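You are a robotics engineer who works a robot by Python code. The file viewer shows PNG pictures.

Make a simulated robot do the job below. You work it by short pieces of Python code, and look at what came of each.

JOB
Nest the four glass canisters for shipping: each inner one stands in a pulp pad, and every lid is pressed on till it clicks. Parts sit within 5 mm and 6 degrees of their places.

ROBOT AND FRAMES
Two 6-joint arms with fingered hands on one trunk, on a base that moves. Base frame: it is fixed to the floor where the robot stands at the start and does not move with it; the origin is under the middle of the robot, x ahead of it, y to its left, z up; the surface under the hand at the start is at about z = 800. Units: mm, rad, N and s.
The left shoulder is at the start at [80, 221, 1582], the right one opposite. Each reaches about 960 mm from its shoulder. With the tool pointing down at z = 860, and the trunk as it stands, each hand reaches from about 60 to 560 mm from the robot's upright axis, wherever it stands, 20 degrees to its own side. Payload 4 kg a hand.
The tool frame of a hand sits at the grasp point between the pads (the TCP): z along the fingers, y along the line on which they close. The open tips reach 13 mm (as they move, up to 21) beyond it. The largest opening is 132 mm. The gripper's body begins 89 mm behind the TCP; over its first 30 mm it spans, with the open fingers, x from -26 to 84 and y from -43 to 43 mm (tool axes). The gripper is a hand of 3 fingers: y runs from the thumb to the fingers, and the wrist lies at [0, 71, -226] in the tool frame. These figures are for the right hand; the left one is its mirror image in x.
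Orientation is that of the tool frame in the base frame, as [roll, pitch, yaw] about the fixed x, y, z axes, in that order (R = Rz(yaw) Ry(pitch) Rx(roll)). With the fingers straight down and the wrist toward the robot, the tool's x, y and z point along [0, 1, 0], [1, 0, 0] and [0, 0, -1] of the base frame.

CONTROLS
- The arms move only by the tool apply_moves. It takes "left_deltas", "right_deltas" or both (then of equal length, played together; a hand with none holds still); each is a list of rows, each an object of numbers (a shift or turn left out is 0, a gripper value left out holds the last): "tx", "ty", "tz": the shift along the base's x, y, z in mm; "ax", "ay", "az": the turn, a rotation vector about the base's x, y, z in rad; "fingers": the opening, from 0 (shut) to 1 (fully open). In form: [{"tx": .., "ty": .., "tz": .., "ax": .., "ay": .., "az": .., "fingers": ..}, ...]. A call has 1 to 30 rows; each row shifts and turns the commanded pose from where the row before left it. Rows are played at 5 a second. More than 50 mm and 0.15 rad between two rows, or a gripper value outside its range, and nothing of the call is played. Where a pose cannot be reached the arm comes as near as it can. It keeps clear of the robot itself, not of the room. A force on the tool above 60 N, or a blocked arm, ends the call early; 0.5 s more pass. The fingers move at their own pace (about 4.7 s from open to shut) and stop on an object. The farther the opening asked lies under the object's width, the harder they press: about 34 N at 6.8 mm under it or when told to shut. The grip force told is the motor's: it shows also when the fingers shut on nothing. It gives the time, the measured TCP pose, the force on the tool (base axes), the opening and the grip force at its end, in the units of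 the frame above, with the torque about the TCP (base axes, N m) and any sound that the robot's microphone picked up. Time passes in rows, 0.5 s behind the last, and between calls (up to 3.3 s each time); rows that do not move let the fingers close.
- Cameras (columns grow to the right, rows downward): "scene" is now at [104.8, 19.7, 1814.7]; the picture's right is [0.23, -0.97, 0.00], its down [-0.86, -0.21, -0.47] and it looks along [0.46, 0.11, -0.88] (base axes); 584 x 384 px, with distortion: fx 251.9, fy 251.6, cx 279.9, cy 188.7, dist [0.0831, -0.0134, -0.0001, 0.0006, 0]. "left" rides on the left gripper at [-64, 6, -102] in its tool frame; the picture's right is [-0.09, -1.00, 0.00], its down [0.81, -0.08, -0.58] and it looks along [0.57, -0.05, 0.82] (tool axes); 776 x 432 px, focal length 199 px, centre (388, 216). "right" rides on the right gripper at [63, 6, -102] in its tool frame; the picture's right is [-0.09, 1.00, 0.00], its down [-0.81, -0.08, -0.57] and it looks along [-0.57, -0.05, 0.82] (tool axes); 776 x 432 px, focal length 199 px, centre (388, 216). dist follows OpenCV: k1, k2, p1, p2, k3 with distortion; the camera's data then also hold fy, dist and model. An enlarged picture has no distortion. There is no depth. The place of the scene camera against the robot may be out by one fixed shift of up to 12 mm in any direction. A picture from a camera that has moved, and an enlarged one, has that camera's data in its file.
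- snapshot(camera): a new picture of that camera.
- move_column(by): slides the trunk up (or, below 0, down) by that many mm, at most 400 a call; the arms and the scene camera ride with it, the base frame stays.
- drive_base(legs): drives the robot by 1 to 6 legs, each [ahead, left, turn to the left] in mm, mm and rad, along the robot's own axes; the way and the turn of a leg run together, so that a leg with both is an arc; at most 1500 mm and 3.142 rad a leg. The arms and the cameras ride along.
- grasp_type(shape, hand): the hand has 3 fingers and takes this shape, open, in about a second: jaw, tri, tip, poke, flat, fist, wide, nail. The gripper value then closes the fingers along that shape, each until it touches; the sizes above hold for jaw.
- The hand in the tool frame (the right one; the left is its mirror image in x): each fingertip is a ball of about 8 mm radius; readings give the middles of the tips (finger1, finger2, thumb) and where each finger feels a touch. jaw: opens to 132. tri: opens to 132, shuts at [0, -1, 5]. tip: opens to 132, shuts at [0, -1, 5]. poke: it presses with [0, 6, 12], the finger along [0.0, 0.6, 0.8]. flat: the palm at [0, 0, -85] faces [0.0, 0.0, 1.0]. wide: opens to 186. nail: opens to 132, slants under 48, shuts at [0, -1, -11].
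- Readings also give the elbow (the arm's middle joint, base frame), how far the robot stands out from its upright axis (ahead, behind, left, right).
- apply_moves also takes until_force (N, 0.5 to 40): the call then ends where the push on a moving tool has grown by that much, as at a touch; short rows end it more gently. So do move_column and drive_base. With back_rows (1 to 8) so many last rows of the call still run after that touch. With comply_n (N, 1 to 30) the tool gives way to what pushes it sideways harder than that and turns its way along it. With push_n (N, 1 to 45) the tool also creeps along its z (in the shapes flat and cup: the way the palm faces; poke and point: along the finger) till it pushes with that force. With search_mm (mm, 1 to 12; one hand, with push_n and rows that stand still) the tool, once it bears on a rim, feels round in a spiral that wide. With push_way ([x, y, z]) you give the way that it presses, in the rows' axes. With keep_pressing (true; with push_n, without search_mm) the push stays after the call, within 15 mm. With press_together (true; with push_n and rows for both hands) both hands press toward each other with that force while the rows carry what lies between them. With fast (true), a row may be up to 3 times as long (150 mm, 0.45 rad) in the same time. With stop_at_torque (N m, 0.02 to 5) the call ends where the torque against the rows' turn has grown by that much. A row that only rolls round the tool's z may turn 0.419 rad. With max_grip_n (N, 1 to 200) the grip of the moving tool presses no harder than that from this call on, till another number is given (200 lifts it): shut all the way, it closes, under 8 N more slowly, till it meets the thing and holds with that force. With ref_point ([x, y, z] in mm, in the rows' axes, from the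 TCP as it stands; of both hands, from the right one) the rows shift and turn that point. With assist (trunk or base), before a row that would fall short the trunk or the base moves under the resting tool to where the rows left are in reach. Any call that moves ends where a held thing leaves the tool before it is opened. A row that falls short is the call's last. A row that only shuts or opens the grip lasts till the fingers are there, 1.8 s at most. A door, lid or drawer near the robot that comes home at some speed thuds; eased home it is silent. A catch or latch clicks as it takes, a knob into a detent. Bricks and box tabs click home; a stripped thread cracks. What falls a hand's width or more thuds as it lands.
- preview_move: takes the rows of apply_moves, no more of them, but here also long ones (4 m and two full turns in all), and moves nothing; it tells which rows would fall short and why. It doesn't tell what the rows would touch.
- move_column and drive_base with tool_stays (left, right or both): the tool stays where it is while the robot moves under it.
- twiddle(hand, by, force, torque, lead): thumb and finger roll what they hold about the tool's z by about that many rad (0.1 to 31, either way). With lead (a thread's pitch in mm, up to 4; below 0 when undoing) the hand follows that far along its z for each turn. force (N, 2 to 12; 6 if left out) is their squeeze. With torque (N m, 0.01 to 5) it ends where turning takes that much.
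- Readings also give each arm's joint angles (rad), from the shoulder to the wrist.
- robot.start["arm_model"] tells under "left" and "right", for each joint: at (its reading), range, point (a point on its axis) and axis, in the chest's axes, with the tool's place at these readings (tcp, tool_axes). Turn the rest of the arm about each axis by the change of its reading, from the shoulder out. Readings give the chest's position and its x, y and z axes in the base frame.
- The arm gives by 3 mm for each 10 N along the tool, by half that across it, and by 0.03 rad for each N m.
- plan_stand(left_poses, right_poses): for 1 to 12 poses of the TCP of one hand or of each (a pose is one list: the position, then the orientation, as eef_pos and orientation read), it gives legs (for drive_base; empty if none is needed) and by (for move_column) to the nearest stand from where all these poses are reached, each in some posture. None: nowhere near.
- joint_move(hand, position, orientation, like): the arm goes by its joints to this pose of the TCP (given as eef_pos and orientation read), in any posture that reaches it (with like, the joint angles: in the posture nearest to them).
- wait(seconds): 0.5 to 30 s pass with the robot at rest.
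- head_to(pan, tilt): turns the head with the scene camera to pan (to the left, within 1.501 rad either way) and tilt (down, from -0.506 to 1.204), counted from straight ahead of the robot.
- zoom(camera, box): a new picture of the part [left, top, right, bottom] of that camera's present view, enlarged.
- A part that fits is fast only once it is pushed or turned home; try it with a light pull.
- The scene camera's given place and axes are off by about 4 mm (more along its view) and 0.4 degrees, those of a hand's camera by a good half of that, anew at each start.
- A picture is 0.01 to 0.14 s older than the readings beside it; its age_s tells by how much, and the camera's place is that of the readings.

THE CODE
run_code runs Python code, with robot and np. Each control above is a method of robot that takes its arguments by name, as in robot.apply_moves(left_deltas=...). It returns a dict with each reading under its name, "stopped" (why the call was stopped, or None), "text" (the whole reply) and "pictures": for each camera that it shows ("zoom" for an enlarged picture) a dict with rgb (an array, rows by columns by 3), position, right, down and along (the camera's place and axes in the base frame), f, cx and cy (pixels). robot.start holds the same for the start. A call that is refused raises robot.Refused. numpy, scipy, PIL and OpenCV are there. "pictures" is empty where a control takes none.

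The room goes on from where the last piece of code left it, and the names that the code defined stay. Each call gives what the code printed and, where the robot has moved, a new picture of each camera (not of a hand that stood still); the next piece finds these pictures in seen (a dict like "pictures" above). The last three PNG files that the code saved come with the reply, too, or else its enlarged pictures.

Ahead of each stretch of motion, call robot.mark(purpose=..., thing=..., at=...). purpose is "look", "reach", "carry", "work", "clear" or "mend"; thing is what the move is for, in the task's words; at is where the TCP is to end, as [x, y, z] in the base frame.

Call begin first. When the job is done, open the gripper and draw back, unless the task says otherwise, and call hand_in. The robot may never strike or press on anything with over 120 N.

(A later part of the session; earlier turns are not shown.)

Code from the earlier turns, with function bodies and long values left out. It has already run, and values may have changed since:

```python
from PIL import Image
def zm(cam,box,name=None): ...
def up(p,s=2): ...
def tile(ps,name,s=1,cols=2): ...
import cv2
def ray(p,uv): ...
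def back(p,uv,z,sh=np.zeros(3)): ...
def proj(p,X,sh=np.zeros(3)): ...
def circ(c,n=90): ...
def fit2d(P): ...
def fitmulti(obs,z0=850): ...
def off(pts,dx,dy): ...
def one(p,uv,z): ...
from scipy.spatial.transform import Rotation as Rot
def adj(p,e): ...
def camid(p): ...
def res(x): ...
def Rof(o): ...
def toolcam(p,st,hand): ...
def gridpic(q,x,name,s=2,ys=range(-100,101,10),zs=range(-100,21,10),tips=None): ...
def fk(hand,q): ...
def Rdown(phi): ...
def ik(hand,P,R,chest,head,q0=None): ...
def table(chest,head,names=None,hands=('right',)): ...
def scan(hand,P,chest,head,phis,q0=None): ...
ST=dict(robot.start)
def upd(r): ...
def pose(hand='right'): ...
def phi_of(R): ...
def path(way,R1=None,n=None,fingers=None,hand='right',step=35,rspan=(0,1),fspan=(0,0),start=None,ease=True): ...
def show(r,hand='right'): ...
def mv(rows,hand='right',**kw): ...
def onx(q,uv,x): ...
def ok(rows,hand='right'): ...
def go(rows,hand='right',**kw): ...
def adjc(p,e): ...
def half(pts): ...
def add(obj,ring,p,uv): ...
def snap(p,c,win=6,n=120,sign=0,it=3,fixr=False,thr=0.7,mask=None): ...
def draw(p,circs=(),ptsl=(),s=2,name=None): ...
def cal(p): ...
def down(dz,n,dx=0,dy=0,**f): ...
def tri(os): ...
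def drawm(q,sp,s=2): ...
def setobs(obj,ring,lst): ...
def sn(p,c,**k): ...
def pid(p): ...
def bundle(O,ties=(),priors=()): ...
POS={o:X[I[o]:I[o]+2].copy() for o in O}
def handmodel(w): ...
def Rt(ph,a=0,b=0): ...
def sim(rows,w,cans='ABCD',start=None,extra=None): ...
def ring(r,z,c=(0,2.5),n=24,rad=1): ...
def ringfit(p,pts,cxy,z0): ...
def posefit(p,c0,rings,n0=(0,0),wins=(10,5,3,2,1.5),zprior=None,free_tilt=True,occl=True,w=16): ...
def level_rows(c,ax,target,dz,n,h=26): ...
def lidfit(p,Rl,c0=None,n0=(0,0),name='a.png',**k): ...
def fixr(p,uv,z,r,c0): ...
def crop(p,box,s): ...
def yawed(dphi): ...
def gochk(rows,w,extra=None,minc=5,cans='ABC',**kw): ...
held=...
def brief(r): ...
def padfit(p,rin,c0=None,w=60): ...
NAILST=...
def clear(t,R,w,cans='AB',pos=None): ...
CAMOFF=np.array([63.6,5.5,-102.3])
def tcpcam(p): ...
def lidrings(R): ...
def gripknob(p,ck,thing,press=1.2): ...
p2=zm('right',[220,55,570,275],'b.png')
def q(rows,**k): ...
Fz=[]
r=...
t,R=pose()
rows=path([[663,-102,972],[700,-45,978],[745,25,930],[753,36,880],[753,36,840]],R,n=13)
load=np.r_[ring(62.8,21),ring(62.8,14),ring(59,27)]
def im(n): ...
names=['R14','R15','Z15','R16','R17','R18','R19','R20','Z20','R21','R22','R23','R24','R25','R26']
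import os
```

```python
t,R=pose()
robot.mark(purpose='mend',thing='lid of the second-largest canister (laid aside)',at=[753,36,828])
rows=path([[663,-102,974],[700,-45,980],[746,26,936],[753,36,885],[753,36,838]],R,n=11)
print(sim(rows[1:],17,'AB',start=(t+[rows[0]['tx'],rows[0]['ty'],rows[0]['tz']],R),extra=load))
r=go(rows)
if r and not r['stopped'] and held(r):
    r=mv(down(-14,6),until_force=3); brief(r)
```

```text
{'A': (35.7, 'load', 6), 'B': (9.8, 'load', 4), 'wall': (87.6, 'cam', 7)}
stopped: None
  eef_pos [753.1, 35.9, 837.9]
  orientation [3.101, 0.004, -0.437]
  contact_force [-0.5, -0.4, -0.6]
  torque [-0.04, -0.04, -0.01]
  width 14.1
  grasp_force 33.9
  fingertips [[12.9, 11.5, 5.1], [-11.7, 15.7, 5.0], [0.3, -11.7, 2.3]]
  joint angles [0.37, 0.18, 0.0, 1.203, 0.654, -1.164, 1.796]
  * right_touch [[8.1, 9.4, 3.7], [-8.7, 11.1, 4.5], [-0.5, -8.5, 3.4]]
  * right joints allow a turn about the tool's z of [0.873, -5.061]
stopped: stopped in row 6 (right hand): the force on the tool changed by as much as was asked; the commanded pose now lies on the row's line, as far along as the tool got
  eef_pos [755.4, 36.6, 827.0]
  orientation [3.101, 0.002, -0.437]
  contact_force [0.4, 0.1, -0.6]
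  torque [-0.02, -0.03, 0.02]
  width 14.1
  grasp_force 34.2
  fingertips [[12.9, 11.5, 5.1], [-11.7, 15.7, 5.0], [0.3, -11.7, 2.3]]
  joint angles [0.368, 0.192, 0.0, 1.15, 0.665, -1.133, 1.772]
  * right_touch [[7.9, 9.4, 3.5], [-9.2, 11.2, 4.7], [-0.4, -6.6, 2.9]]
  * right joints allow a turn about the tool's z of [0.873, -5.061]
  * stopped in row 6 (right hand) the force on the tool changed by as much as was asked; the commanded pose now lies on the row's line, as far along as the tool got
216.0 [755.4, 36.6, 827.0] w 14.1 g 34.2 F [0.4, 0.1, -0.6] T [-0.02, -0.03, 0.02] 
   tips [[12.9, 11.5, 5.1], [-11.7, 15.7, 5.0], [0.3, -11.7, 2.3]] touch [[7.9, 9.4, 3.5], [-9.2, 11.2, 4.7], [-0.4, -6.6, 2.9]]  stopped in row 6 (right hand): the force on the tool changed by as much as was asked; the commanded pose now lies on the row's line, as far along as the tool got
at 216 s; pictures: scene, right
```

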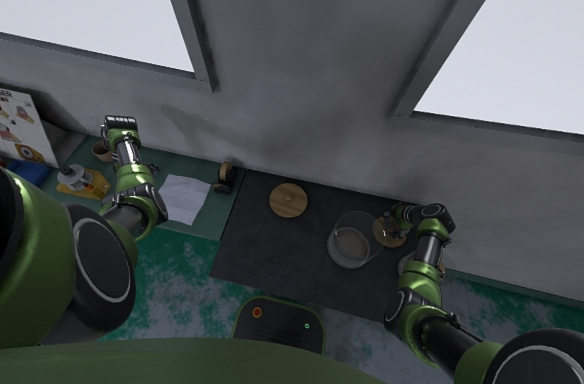

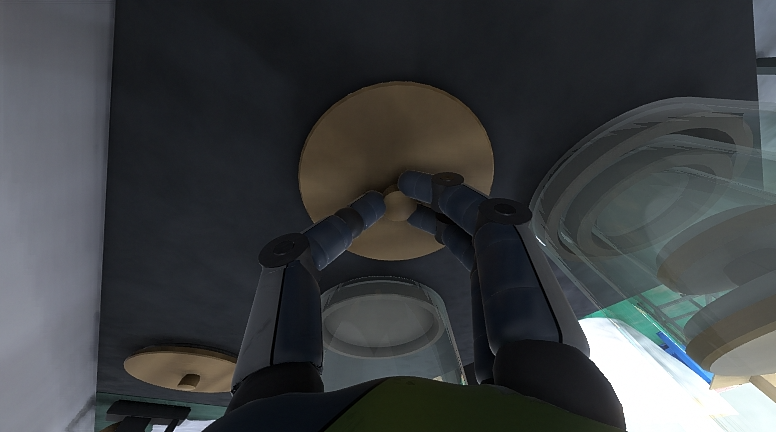

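```python
t,R=pose(); POS['LB']=np.array([753.5,33.5])
def longrows(poses):
    t,R=pose(); rows=[]
    for P,R1 in poses:
        d=np.array(P,float)-t; a=Rot.from_matrix(R1@R.T).as_rotvec()
        rows.append(dict(tx=float(d[0]),ty=float(d[1]),tz=float(d[2]),ax=float(a[0]),ay=float(a[1]),az=float(a[2]))); t=np.array(P,float); R=R1
    return rows
for phi in(-115,-122,-130,-140):
    R1=Rdown(phi)
    rr=robot.preview_move(right_deltas=longrows([([750,30,960],R1),([661,-104,965],R1),([661,-104,926],R1),([661,-104,980],R1),([655,-70,1060],R1),([645,-20,1110],R1),([625,60,1115],R1),([607,137,1110],R1),([607,137,1020],R1),([607,137,933],R1)]))
    print(phi,rr['text'][:500])
```

```text
-115 every row is in reach
right fingertips at the last pose, as now bent (base frame): [[611.0, 121.0, 929.0], [588.0, 128.0, 929.0], [610.0, 148.0, 932.0]]
-122 every row is in reach
right fingertips at the last pose, as now bent (base frame): [[609.0, 120.0, 929.0], [587.0, 131.0, 929.0], [611.0, 147.0, 932.0]]
-130 every row is in reach
right fingertips at the last pose, as now bent (base frame): [[607.0, 120.0, 929.0], [586.0, 133.0, 929.0], [613.0, 146.0, 932.0]]
-140 every row is in reach
right fingertips at the last pose, as now bent (base frame): [[604.0, 120.0, 929.0], [586.0, 136.0, 929.0], [614.0, 145.0, 932.0]]
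at 216 s; pictures: scene
```

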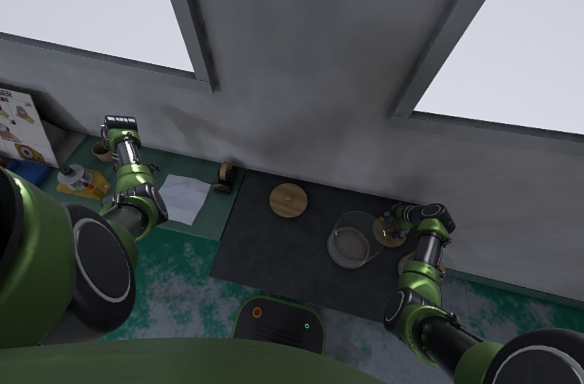

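```python
t,R=pose()
robot.mark(purpose='reach',thing='second-largest canister (by its mouth)',at=[661,-104,926])
rows=[dict(fingers=0.24)]+path([[755,36,880],[742,18,950],[700,-45,978],[665,-98,970],[661,-104,956]],Rdown(-122),n=11,fingers=0.55)
r=gochk(rows,73,cans='AB')
if r:
    brief(r)
    pB=zm('right',[200,45,590,285])
    cB,eB=snap(cal(pB),(660.7,-103.6,925.5,62.9),win=6,sign=-1,mask=lambda uv:uv[:,1]<260)
    print(cB.round(2),len(eB),'tcp',tcpcam(pB))
    draw(cal(pB),[cB],[eB],name='a.png')
```

```text
{'A': (48.2, 'lug', 0), 'B': (20.5, 'f3', 11), 'wall': (85.2, 'cam', 0)}
stopped: None
  eef_pos [659.0, -104.2, 956.7]
  orientation [-3.137, -0.002, -0.558]
  contact_force [-0.8, -0.3, 0.4]
  torque [0.05, 0.05, 0.0]
  width 71.5
  grasp_force 0.0
  fingertips [[11.7, 44.4, 4.3], [-11.9, 43.9, 5.9], [0.3, -45.4, 4.2]]
  joint angles [0.791, -0.059, 0.0, 1.822, 0.7, -1.634, 1.787]
  * right joints allow a turn about the tool's z of [1.047, -0.524]
219.7 [659.0, -104.2, 956.7] w 71.5 g 0.0 F [-0.8, -0.3, 0.4] T [0.05, 0.05, 0.0] 
   tips [[11.7, 44.4, 4.3], [-11.9, 43.9, 5.9], [0.3, -45.4, 4.2]] touch None  
[ 660.3  -104.57  925.5    62.7 ] 59 tcp [ 657.9817 -104.1685  957.5993]
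at 220 s; pictures: scene, right, a.png
```

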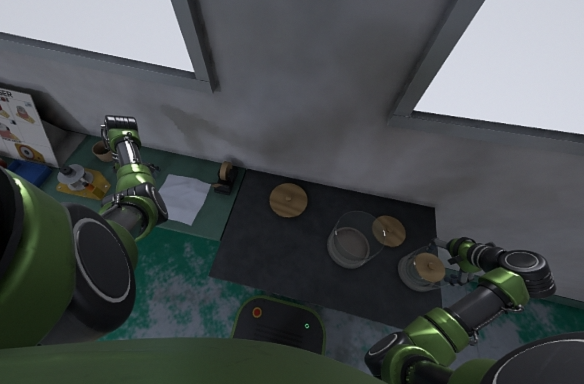

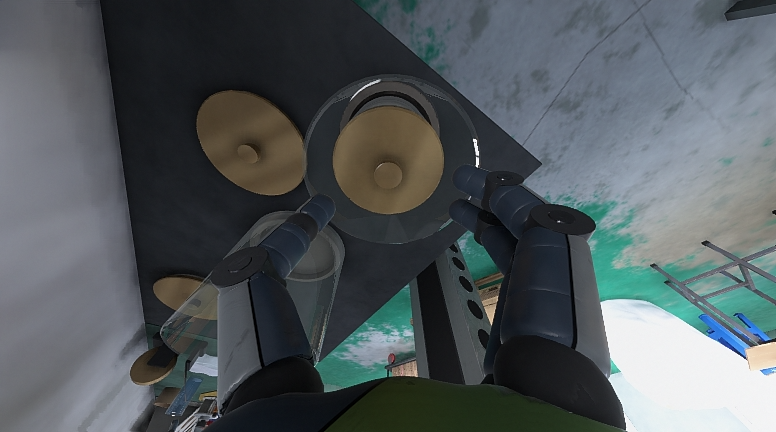

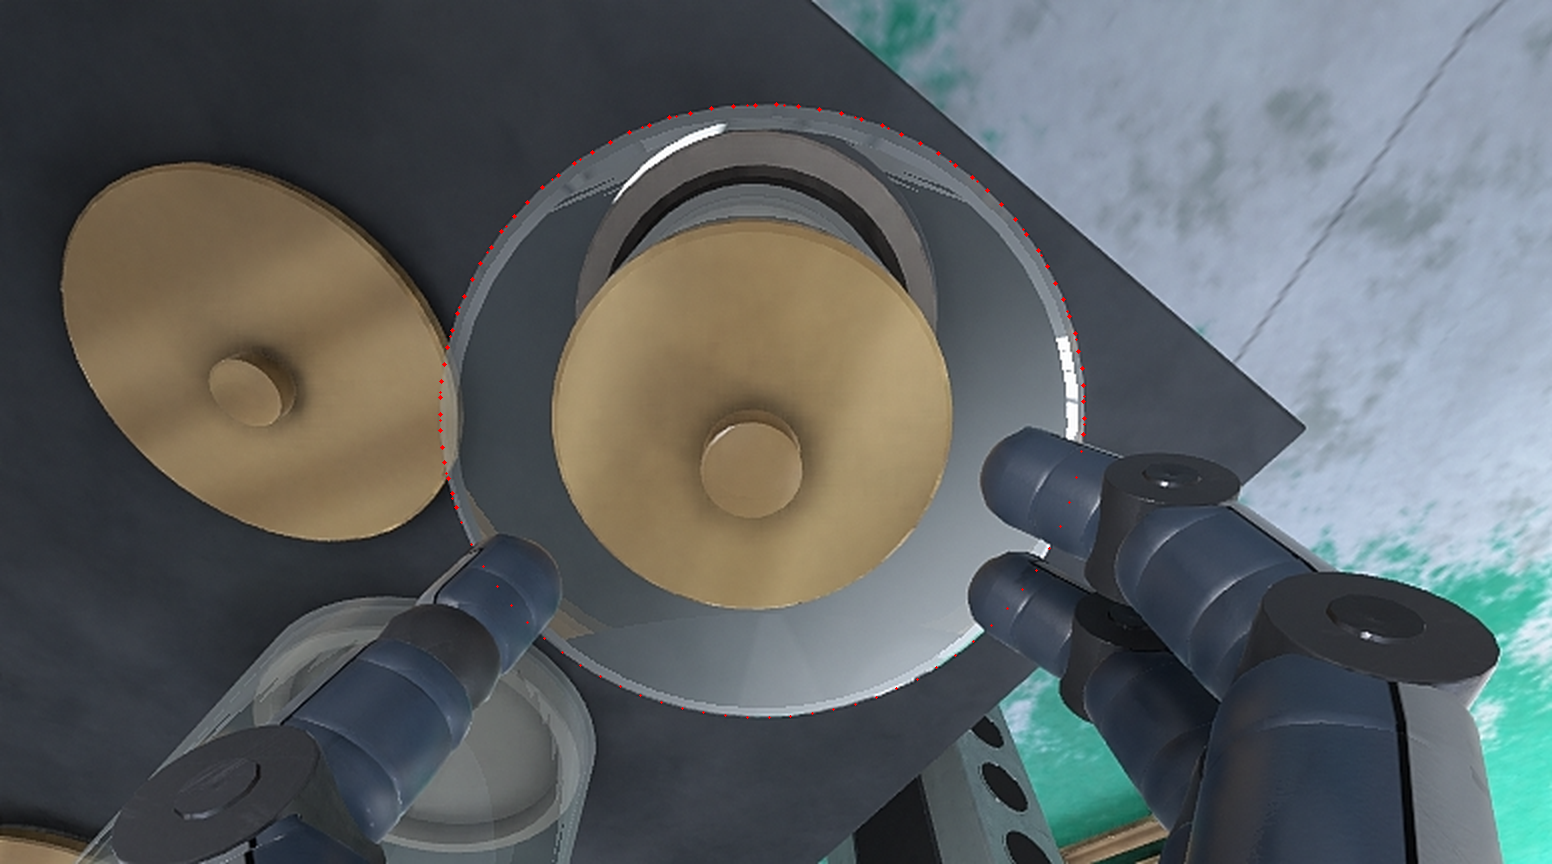

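```python
r=go(down(-22,3,2.0,-0.4)+down(-16,4),until_force=5); 
if not r['stopped']:
    r=upd(robot.apply_moves(right_deltas=[dict(fingers=0.76),dict(),dict()])); brief(r)
    pG=zm('right',[170,30,610,300],'a.png')
```

```text
stopped: None
  eef_pos [660.0, -104.6, 920.0]
  orientation [-3.14, -0.002, -0.556]
  contact_force [0.6, 1.6, 3.4]
  torque [-0.17, 0.08, 0.02]
  width 71.4
  grasp_force 0.0
  fingertips [[11.7, 44.4, 4.3], [-11.8, 43.2, 5.9], [0.3, -45.4, 4.2]]
  joint angles [0.785, -0.054, 0.0, 1.709, 0.695, -1.548, 1.721]
  * right_touch [[11.9, 58.5, -5.6], [-11.4, 59.1, -6.5], None]
  * right joints allow a turn about the tool's z of [1.047, -0.698]
227.2 [662.0, -103.7, 923.6] w 86.1 g 0.1 F [2.7, 2.71, 7.23] T [-0.27, 0.17, 0.05] 
   tips [[11.7, 53.8, 6.2], [-12.2, 53.9, 6.4], [0.0, -42.0, 6.3]] touch [[12.8, 63.5, -2.3], [-12.6, 65.2, -3.4], [-1.2, -52.8, -2.5]]
at 228 s; pictures: scene, right, a.png
```

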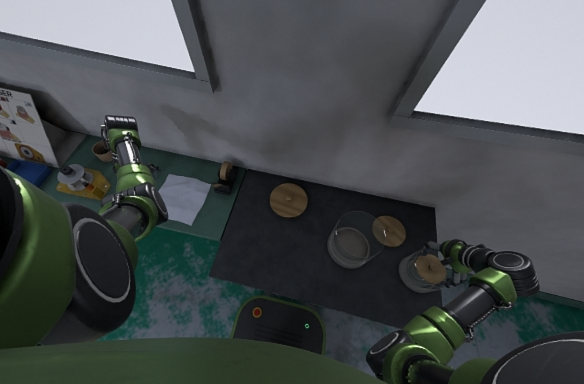

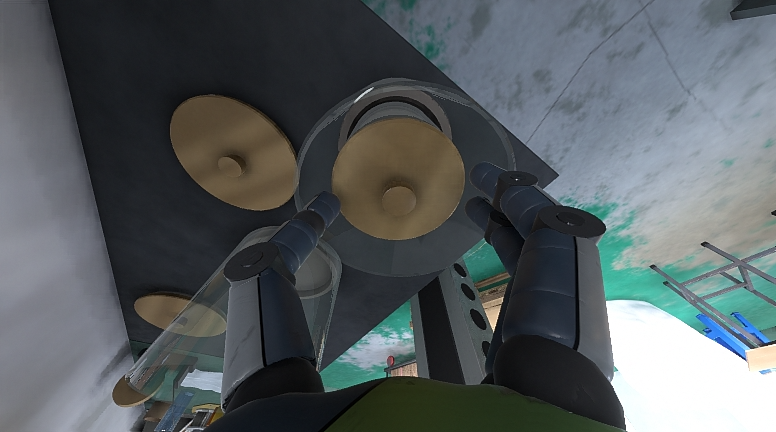

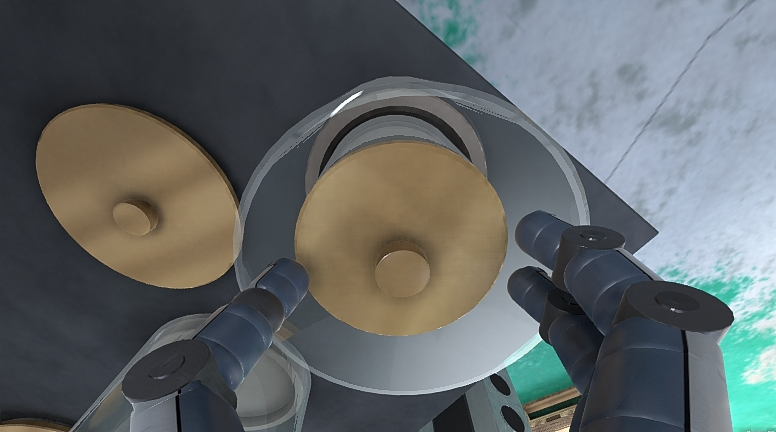

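```python
robot.mark(purpose='carry',thing='second-largest canister (with the nest inside)',at=[662,-104,932])
def q(rows,**k):
    r=upd(robot.apply_moves(right_deltas=rows,**k)); brief(r); return r
r=q(down(5,2)+[dict(),dict()])
for i in range(4):
    if r['stopped']: break
    f0=r['right_mean force'][2]
    r=q([dict(tz=1.3),dict(),dict()])
    if r['right_mean force'][2]>f0-0.5: break
pG=zm('right',[170,30,610,300],'a.png')
ps=zm('scene',[400,232,480,292],'b.png')
```

```text
228.7 [662.4, -103.2, 928.4] w 88.7 g 0.2 F [2.27, 0.87, 6.81] T [0.24, -0.04, 0.17] 
   tips [[11.8, 57.1, 5.1], [-12.2, 57.7, 5.5], [0.6, -42.7, 6.3]] touch [[13.5, 65.0, 3.8], [-13.2, 66.0, 2.0], [0.1, -52.1, 2.6]]  
229.6 [662.4, -102.9, 928.6] w 88.7 g 0.0 F [1.03, 0.29, 7.8] T [0.17, -0.17, -0.02] 
   tips [[12.7, 58.8, 5.7], [-11.8, 57.4, 7.3], [0.6, -42.7, 6.3]] touch [[14.1, 65.3, 2.6], [-12.7, 65.6, 1.2], [-0.3, -52.1, 2.6]]
at 230 s; pictures: scene, right, a.png, b.png
```

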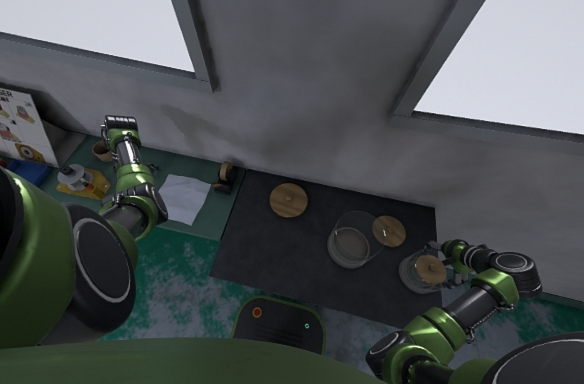

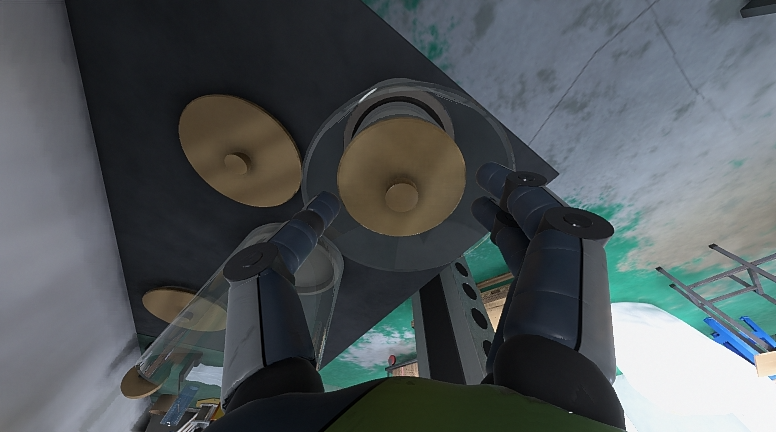

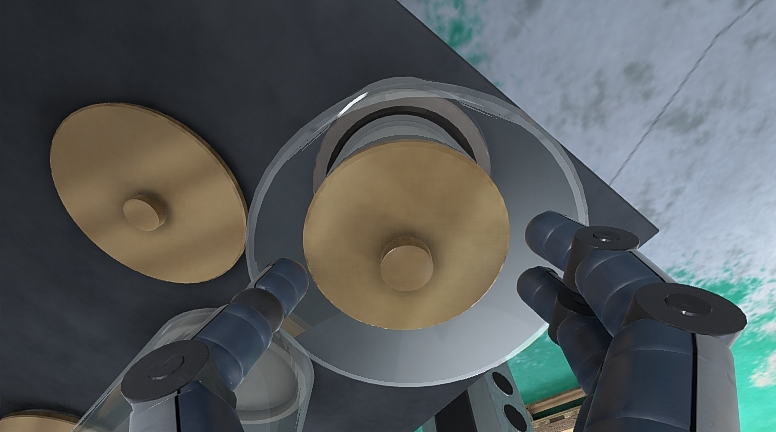

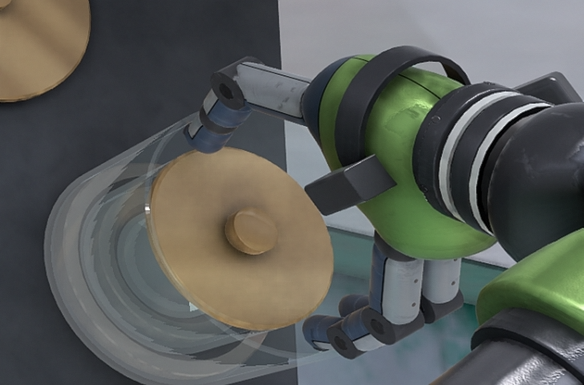

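```python
cB,eB=snap(cal(pG),(659,-108.5,925.5,62.9),win=8,sign=-1); print('B',cB.round(2),len(eB))
c,ax=lidfit(pG,46.2,c0=np.array([658.5,-106,914.5]),w=88)
print('tcp',tcpcam(pG))
pS=cal(seen['scene'])
print(back(pS,np.array([[436,207],[441,290],[209,275],[380,322],[245,170]],float),800.3).round())
print(back(cal(seen['right']),np.array([[558,175],[400,30],[470,228]],float),800.3).round())
t,R=pose()
for spot in([540,-30],[530,-50],[560,-10]):
    rr=robot.preview_move(right_deltas=longrows([([659,-106,916],R),([659,-106,1045],R),([600,-70,1050],R),([*spot,1030],R),([*spot,960],R),([*spot,904],R)]))
    print(spot,rr['text'][:400])
```

```text
B [ 657.14 -109.57  925.5    62.09] 88
knob top [ 656.   -106.37  912.46] tool [-3.6   6.53 16.05] axis [-0.0049 -0.002   1.    ] tilt deg 0.3 plug bottom [ 656.13 -106.32  886.47] (219, 233)
tcp [ 662.5624 -103.167   927.6774]
[[ 971. -102.  800.]
 [ 654. -217.  800.]
 [ 230.  510.  800.]
 [ 436.  -74.  800.]
 [ 666.  679.  800.]]
[[ 512. -243.  800.]
 [ 734. -165.  800.]
 [ 498. -124.  800.]]
[540, -30] right hand would fall short: row 5, 6 (row 5: the arm would meet the robot's body; short by 51.0 mm and 0.0 rad; the last pose is in reach with the trunk moved by 50.0 mm; with assist the robot looks for a place from which the rows are in reach)
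right fingertips at the last pose, as now bent (base frame): [[518.0, -87.0, 895.0], [498.0, -75.0, 895.0], [561.0, 5.0, 894.0]]
[530, -50] right hand would fall short: row 5, 6 (row 5: the arm would meet the robot's body; short by 70.0 mm and 0.0 rad; the last pose is in reach with the trunk moved by 50.0 mm; with assist the robot looks for a place from which the rows are in reach)
right fingertips at the last pose, as now bent (base frame): [[508.0, -107.0, 895.0], [488.0, -95.0, 895.0], [551.0, -15.0, 894.0]]
[560, -10] every row is in reach
right fingertips at the last pose, as now bent (base frame): [[538.0, -67.0, 895.0], [518.0, -55.0, 895.0], [581.0, 25.0, 894.0]]
at 232 s; pictures: scene, a.png
```

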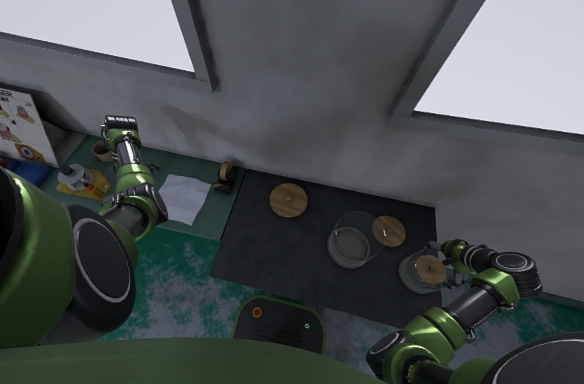

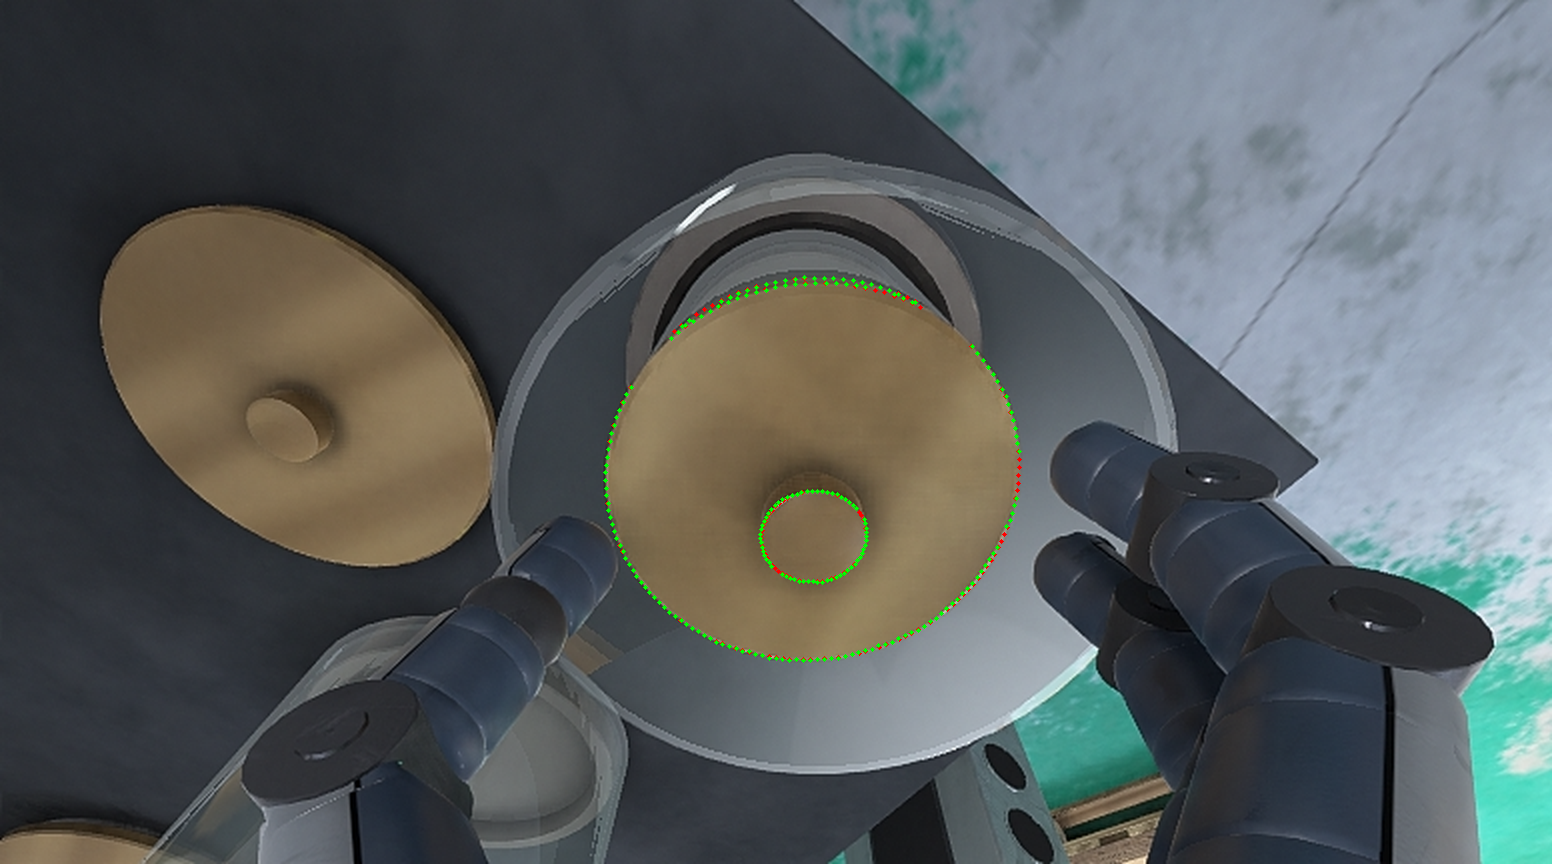

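```python
CR=np.array([[-0.09,1,0],[-0.81,-0.08,-0.57],[-0.57,-0.05,0.82]])
def toolpt(p,uv,x,Rr):
    pc=cal(p); u,v=(np.array(uv,float)/2-0.25)
    d=pc['along']+pc['right']*(u-pc['cx'])/pc['f']+pc['down']*(v-pc['cy'])/pc['f']; d=Rr.T@np.array(d)
    o=CAMOFF+Rr.T@(np.array(pc['position'])-np.array(p['position']))
    return (o+d*(x-o[0])/d[0]).round(1)
E=lambda o: Rot.from_euler('xyz',o).as_matrix()
for nm,p_,o,pts in[('knob',p2,[3.117,-0.008,-0.436],[(980,484),(1232,607),(338,760),(835,502),(688,580)]),('71.5',pB,[-3.137,-0.002,-0.558],[(1172,477),(1378,620),(218,790),(1026,473),(512,582)]),('now',pG,ST['right_orientation'],[(1215,473),(1378,612),(330,727),(1097,468),(570,565)])]:
    for xf,xt in((21,9),(22.5,10.5),(24,12)):
        print(nm,toolpt(p_,pts[0],xf-1,E(o)),toolpt(p_,pts[1],xf,E(o)),toolpt(p_,pts[2],xt,E(o)),'tips',toolpt(p_,pts[3],12,E(o)),toolpt(p_,pts[4],0,E(o)))
z1=zm('scene',[420,230,480,290],'a.png')
```

```text
knob [20.  28.2 -9.4] [ 21.   43.3 -41.1] [  9.  -46.1 -40.2] tips [12.  11.1  5.3] [  0.  -12.6   6.3]
knob [ 21.5  27.4 -12.5] [ 22.5  41.9 -43.1] [ 10.5 -44.7 -41.8] tips [12.  11.1  5.3] [  0.  -12.6   6.3]
knob [ 23.   26.5 -15.6] [ 24.   40.5 -45.2] [ 12.  -43.4 -43.5] tips [12.  11.1  5.3] [  0.  -12.6   6.3]
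71.5 [ 20.   54.2 -13.6] [ 21.   56.5 -47.4] [  9.  -60.4 -47.6] tips [12.  43.1  7.9] [  0.  -45.3   6.5]
71.5 [ 21.5  52.5 -16.6] [ 22.5  54.7 -49.2] [ 10.5 -58.7 -49.1] tips [12.  43.1  7.9] [  0.  -45.3   6.5]
71.5 [ 23.   50.7 -19.5] [ 24.   52.8 -51.1] [ 12.  -56.9 -50.5] tips [12.  43.1  7.9] [  0.  -45.3   6.5]
now [ 20.   63.1 -16.5] [ 21.   59.5 -50.4] [  9.  -57.9 -44. ] tips [12.  56.8  4.4] [  0.  -42.1   5.8]
now [ 21.5  61.  -19.3] [ 22.5  57.6 -52.2] [ 10.5 -56.2 -45.5] tips [12.  56.8  4.4] [  0.  -42.1   5.8]
now [ 23.   59.  -22.2] [ 24.   55.6 -53.9] [ 12.  -54.5 -47.1] tips [12.  56.8  4.4] [  0.  -42.1   5.8]
at 234 s; pictures: a.png
```

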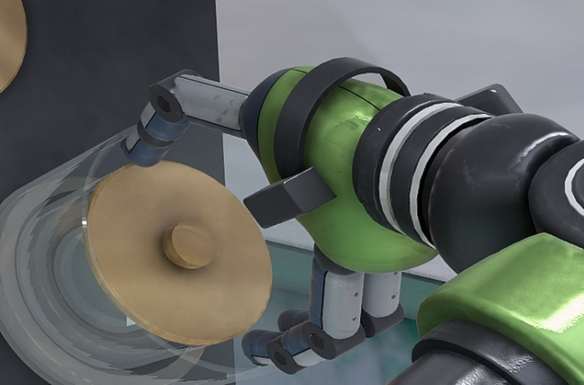

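```python
POS['B']=np.array([657.7,-109.5])
t,R=pose()
robot.mark(purpose='mend',thing='third canister (by its lid knob, to set it aside)',at=[658,-104.5,915])
rows=[dict(fingers=0.2,tz=0.5),dict(tz=0.5),dict(tz=0.5)]+down(0.5,5,-2.7,-0.2)+[dict(),dict(),dict()]
r=go(rows); brief(r)
pG=zm('right',[260,85,530,260])
c,ax=lidfit(pG,46.2,c0=np.array([656.5,-106.4,913.5]),w=26)
print(tcpcam(pG))
t,R=pose()
for spot in([552,-20],[556,-16],[560,-10]):
    rr=robot.preview_move(right_deltas=longrows([([658,-105,916],R),([658,-105,1045],R),([610,-60,1050],R),([*spot,1030],R),([*spot,990],R),([*spot,960],R),([*spot,930],R),([*spot,902],R)]))
    print(spot,rr['text'][:200])
```

```text
stopped: None
  eef_pos [658.2, -105.1, 927.1]
  orientation [-3.14, 0.006, -0.557]
  contact_force [-0.9, -0.1, -0.3]
  torque [0.02, -0.01, 0.0]
  width 27.0
  grasp_force 0.0
  fingertips [[12.1, 21.6, 5.1], [-11.2, 20.8, 5.2], [-0.3, -22.4, 4.0]]
  joint angles [0.789, -0.058, 0.0, 1.733, 0.696, -1.573, 1.737]
  * left_mean force [0.08, -0.2, -0.24]
  * right_mean force [-0.04, -0.13, -0.09]
  * right joints allow a turn about the tool's z of [1.047, -0.698]
238.3 [658.2, -105.1, 927.1] w 27.0 g 0.0 F [-0.04, -0.13, -0.09] T [0.02, -0.01, 0.0] 
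   tips [[12.1, 21.6, 5.1], [-11.2, 20.8, 5.2], [-0.3, -22.4, 4.0]] touch None  
knob top [ 655.06 -107.31  913.34] tool [-1.41  3.56 13.76] axis [-0.0027  0.0004  1.    ] tilt deg 0.16 plug bottom [ 655.13 -107.32  887.34] (179, 193)
[ 657.7871 -104.6476  927.6923]
[552, -20] every row is in reach
right fingertips at the last pose, as now bent (base frame): [[551.0, -44.0, 897.0], [531.0, -31.0, 897.0], [564.0, -1.0, 898.0]]
[556, -16] every row is in reach
right fingertips at the last pose, as now bent (base frame): [[555.0, -40.0, 897.0], [535.0, -27.0, 897.0], [568.0, 3.0, 898.0]]
[560, -10] every row is in reach
right fingertips at the last pose, as now bent (base frame): [[559.0, -34.0, 897.0], [539.0, -21.0, 897.0], [572.0, 9.0, 898.0]]
at 238 s; pictures: scene, right, a.png
```

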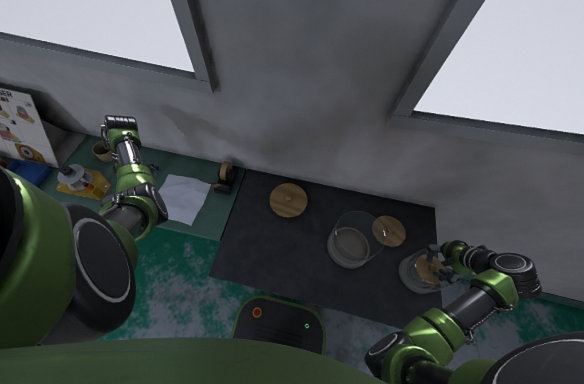

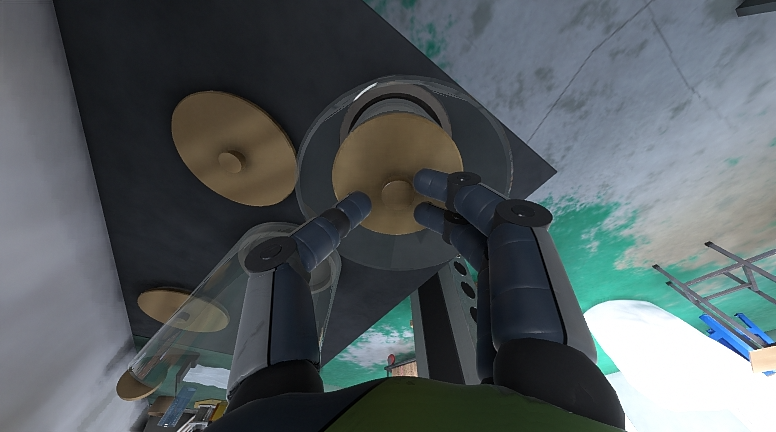

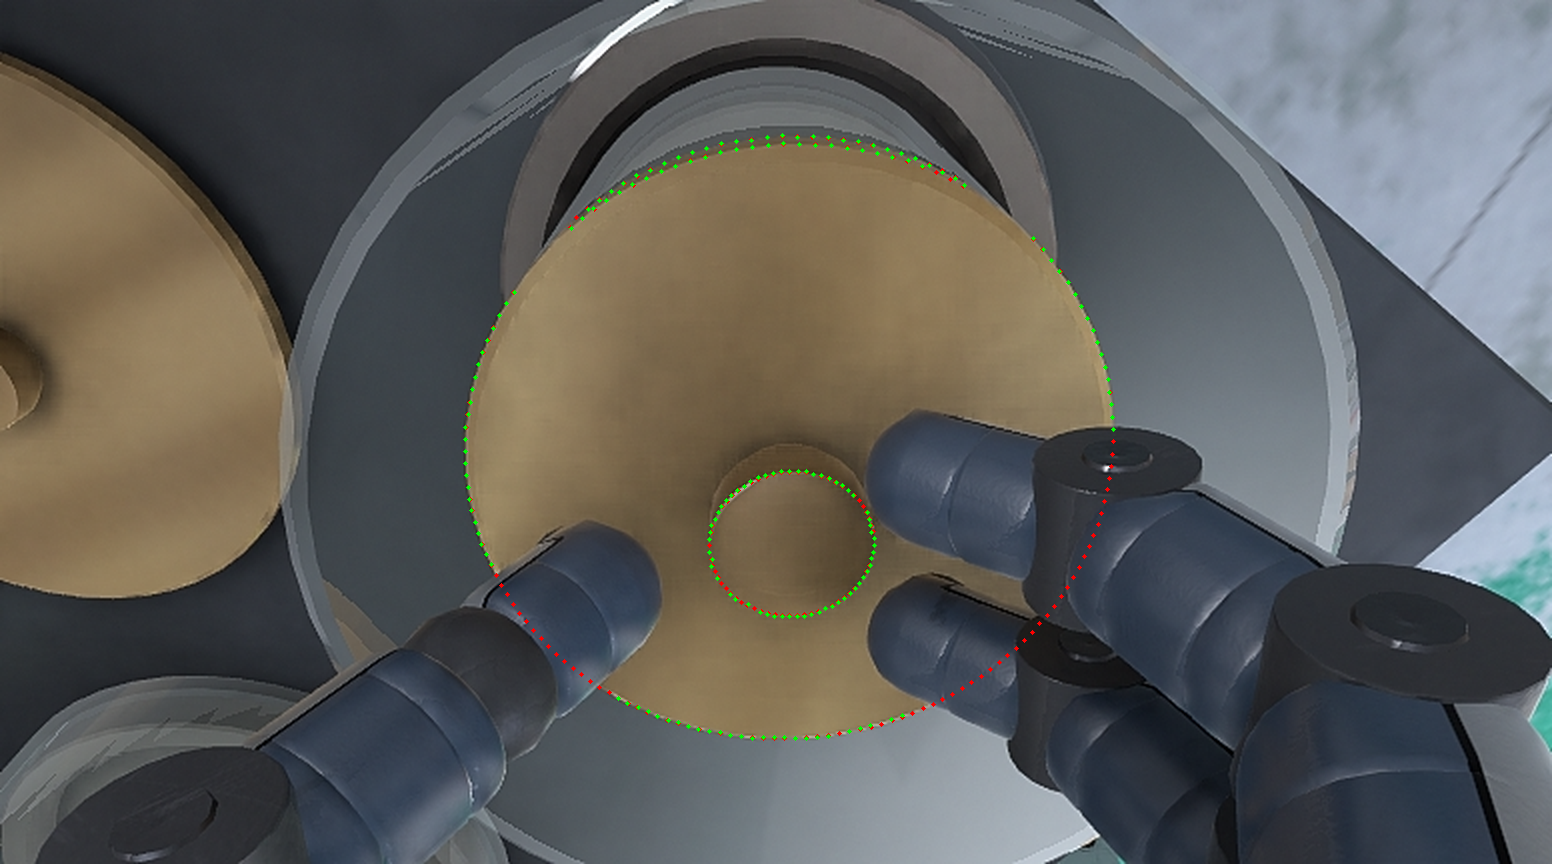

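```python
t,R=pose(); k=R.T@(c-tcpcam(pG)); d=R@[k[0]-0.6,k[1]-2.5,0]; print(k,d)
r=go(down(-5,2,float(d[0]),float(d[1]))+down(-3.5,1)+down(-8,6),until_force=4)
if abs(pose()[0][2]-914.5)<3.5:
    r=upd(robot.apply_moves(right_deltas=[dict(tz=-1.2),dict(fingers=0.0),dict(),dict()],max_grip_n=200)); brief(r)
    if held(r):
        robot.mark(purpose='mend',thing='third canister (set aside)',at=[553,-20,906])
        r=q(down(9,6)+[dict(),dict(),dict()])
pG=zm('right',[240,70,550,275])
c,ax=lidfit(pG,46.2,c0=tcpcam(pG)+pose()[1]@[0,3,1],w=14)
```

```text
[-0.8209  3.7242 14.3487] [-1.8533 -0.288   0.0066]
stopped: stopped in row 7 (right hand): the force on the tool changed by as much as was asked; the commanded pose now lies on the row's line, as far along as the tool got
  eef_pos [656.8, -105.1, 916.7]
  orientation [-3.14, 0.006, -0.557]
  contact_force [0.5, 0.1, 0.6]
  torque [0.01, 0.07, -0.01]
  width 27.6
  grasp_force 0.0
  fingertips [[12.1, 21.6, 5.1], [-11.2, 20.8, 5.2], [-0.3, -22.4, 4.0]]
  joint angles [0.792, -0.061, 0.0, 1.705, 0.696, -1.55, 1.716]
  * right_touch [[14.4, 20.4, 13.5], [-8.7, 20.2, 14.5], None]
  * right joints allow a turn about the tool's z of [1.047, -0.698]
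  * stopped in row 7 (right hand) the force on the tool changed by as much as was asked; the commanded pose now lies on the row's line, as far along as the tool got
242.3 [657.9, -107.0, 914.4] w 16.0 g 33.9 F [-0.7, -1.72, 2.83] T [-0.09, 0.18, 0.0] 
   tips [[13.1, 11.9, 3.7], [-12.6, 12.4, 5.3], [0.6, -14.3, 2.1]] touch [[7.7, 8.7, 4.1], [-9.2, 8.3, 7.3], [-0.7, -9.3, 1.6]]  
244.2 [656.1, -105.4, 922.7] w 16.0 g 33.7 F [0.13, 0.24, -0.54] T [-0.01, -0.03, 0.01] 
   tips [[13.1, 11.9, 3.7], [-12.6, 12.4, 5.3], [0.6, -14.3, 2.1]] touch [[7.8, 8.8, 3.8], [-7.7, 9.1, 5.5], [-1.6, -9.6, 1.6]] pop 
knob top [ 655.19 -105.53  921.2 ] tool [-0.7  0.6  1.5] axis [-0.0336 -0.0335  0.9989] tilt deg 2.72 plug bottom [ 656.06 -104.66  895.23] (157, 162)
at 244 s; pictures: scene, right, a.png
```

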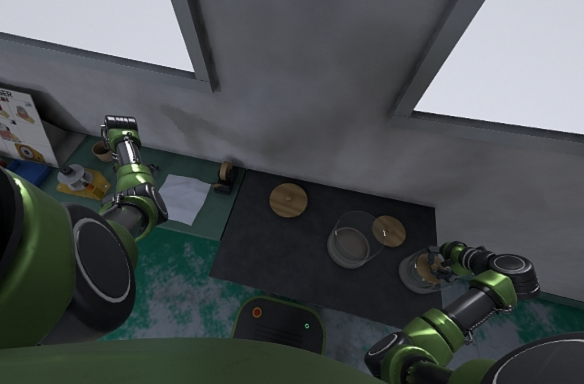

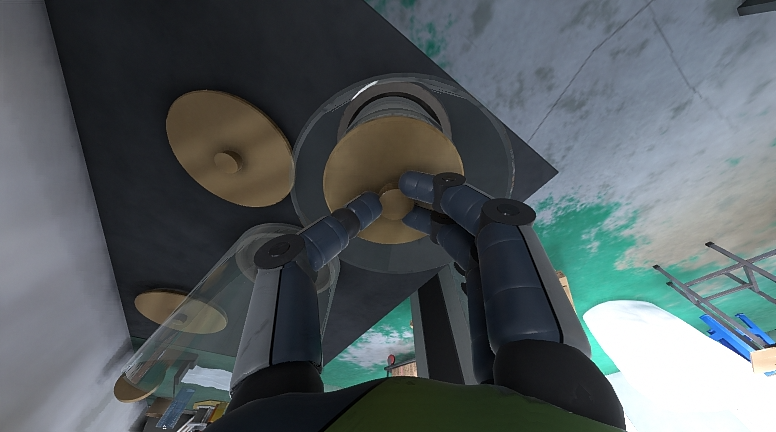

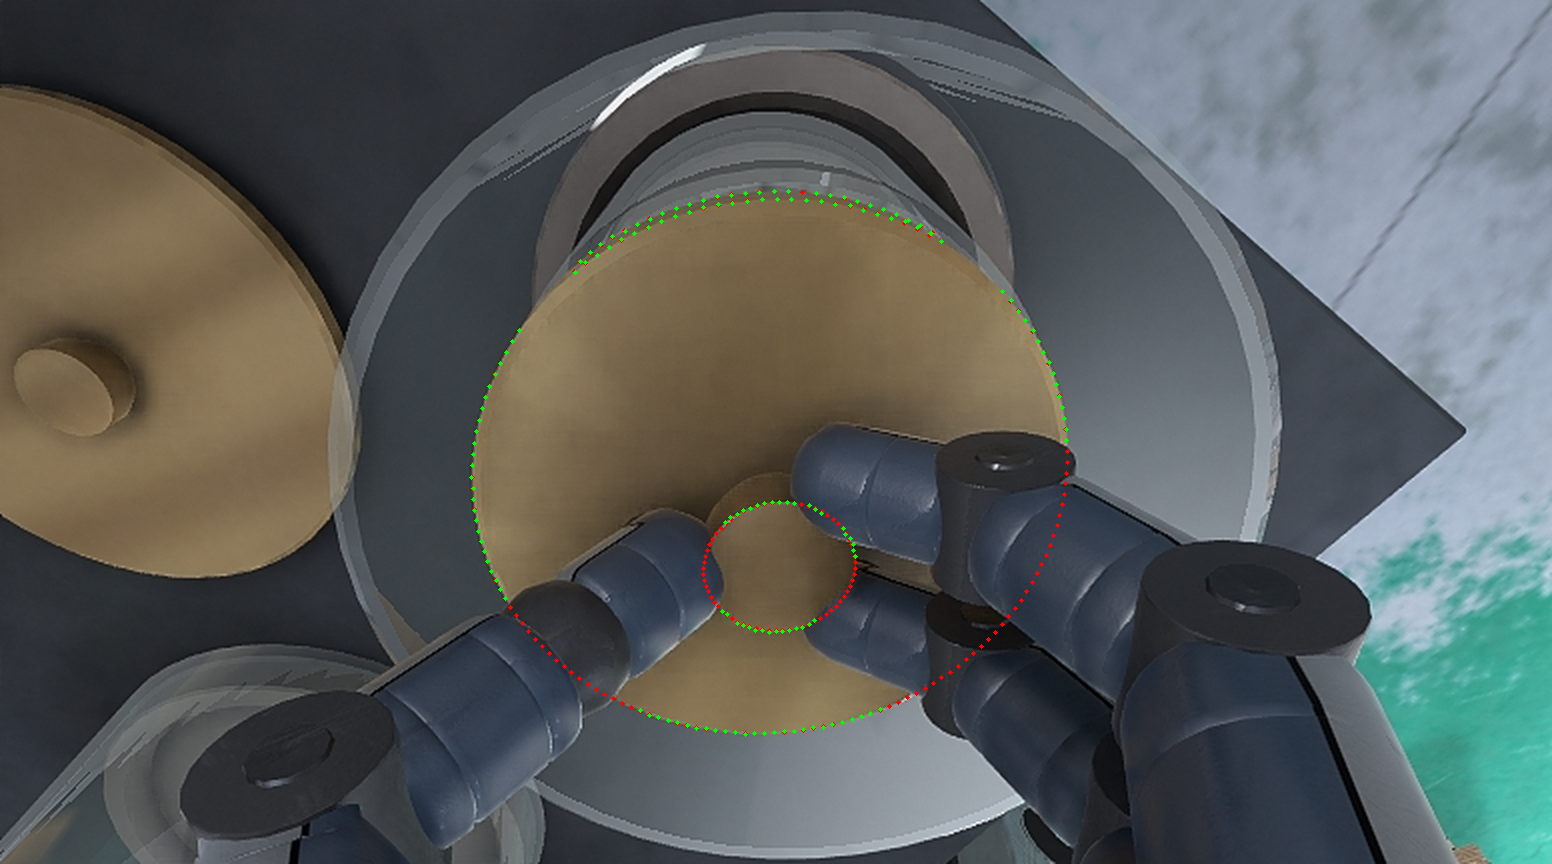

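```python
pH=zm('right',[320,75,470,170])
cb,eb=snap(cal(pH),(655.2,-107.3,811,46.2),win=10,sign=-1,mask=lambda uv:(uv[:,1]<200)); print(cb.round(2),len(eb))
if len(eb)>5: print(fixr(cal(pH),eb,811,46.2,cb[:2]))
draw(cal(pH),[(655.2,-107.3,811,46.2),(655.2,-107.3,893.3,46.2),(655.2,-107.3,893.3,43.2)],[eb],name='a.png')
ps=zm('scene',[400,245,456,290]); draw(cal(ps),[],[],name='b.png');
```

```text
[ 657.1  -107.03  811.     45.71] 35
(array([ 656.66, -106.71]), np.float64(0.08))
at 244 s; pictures: a.png, b.png
```

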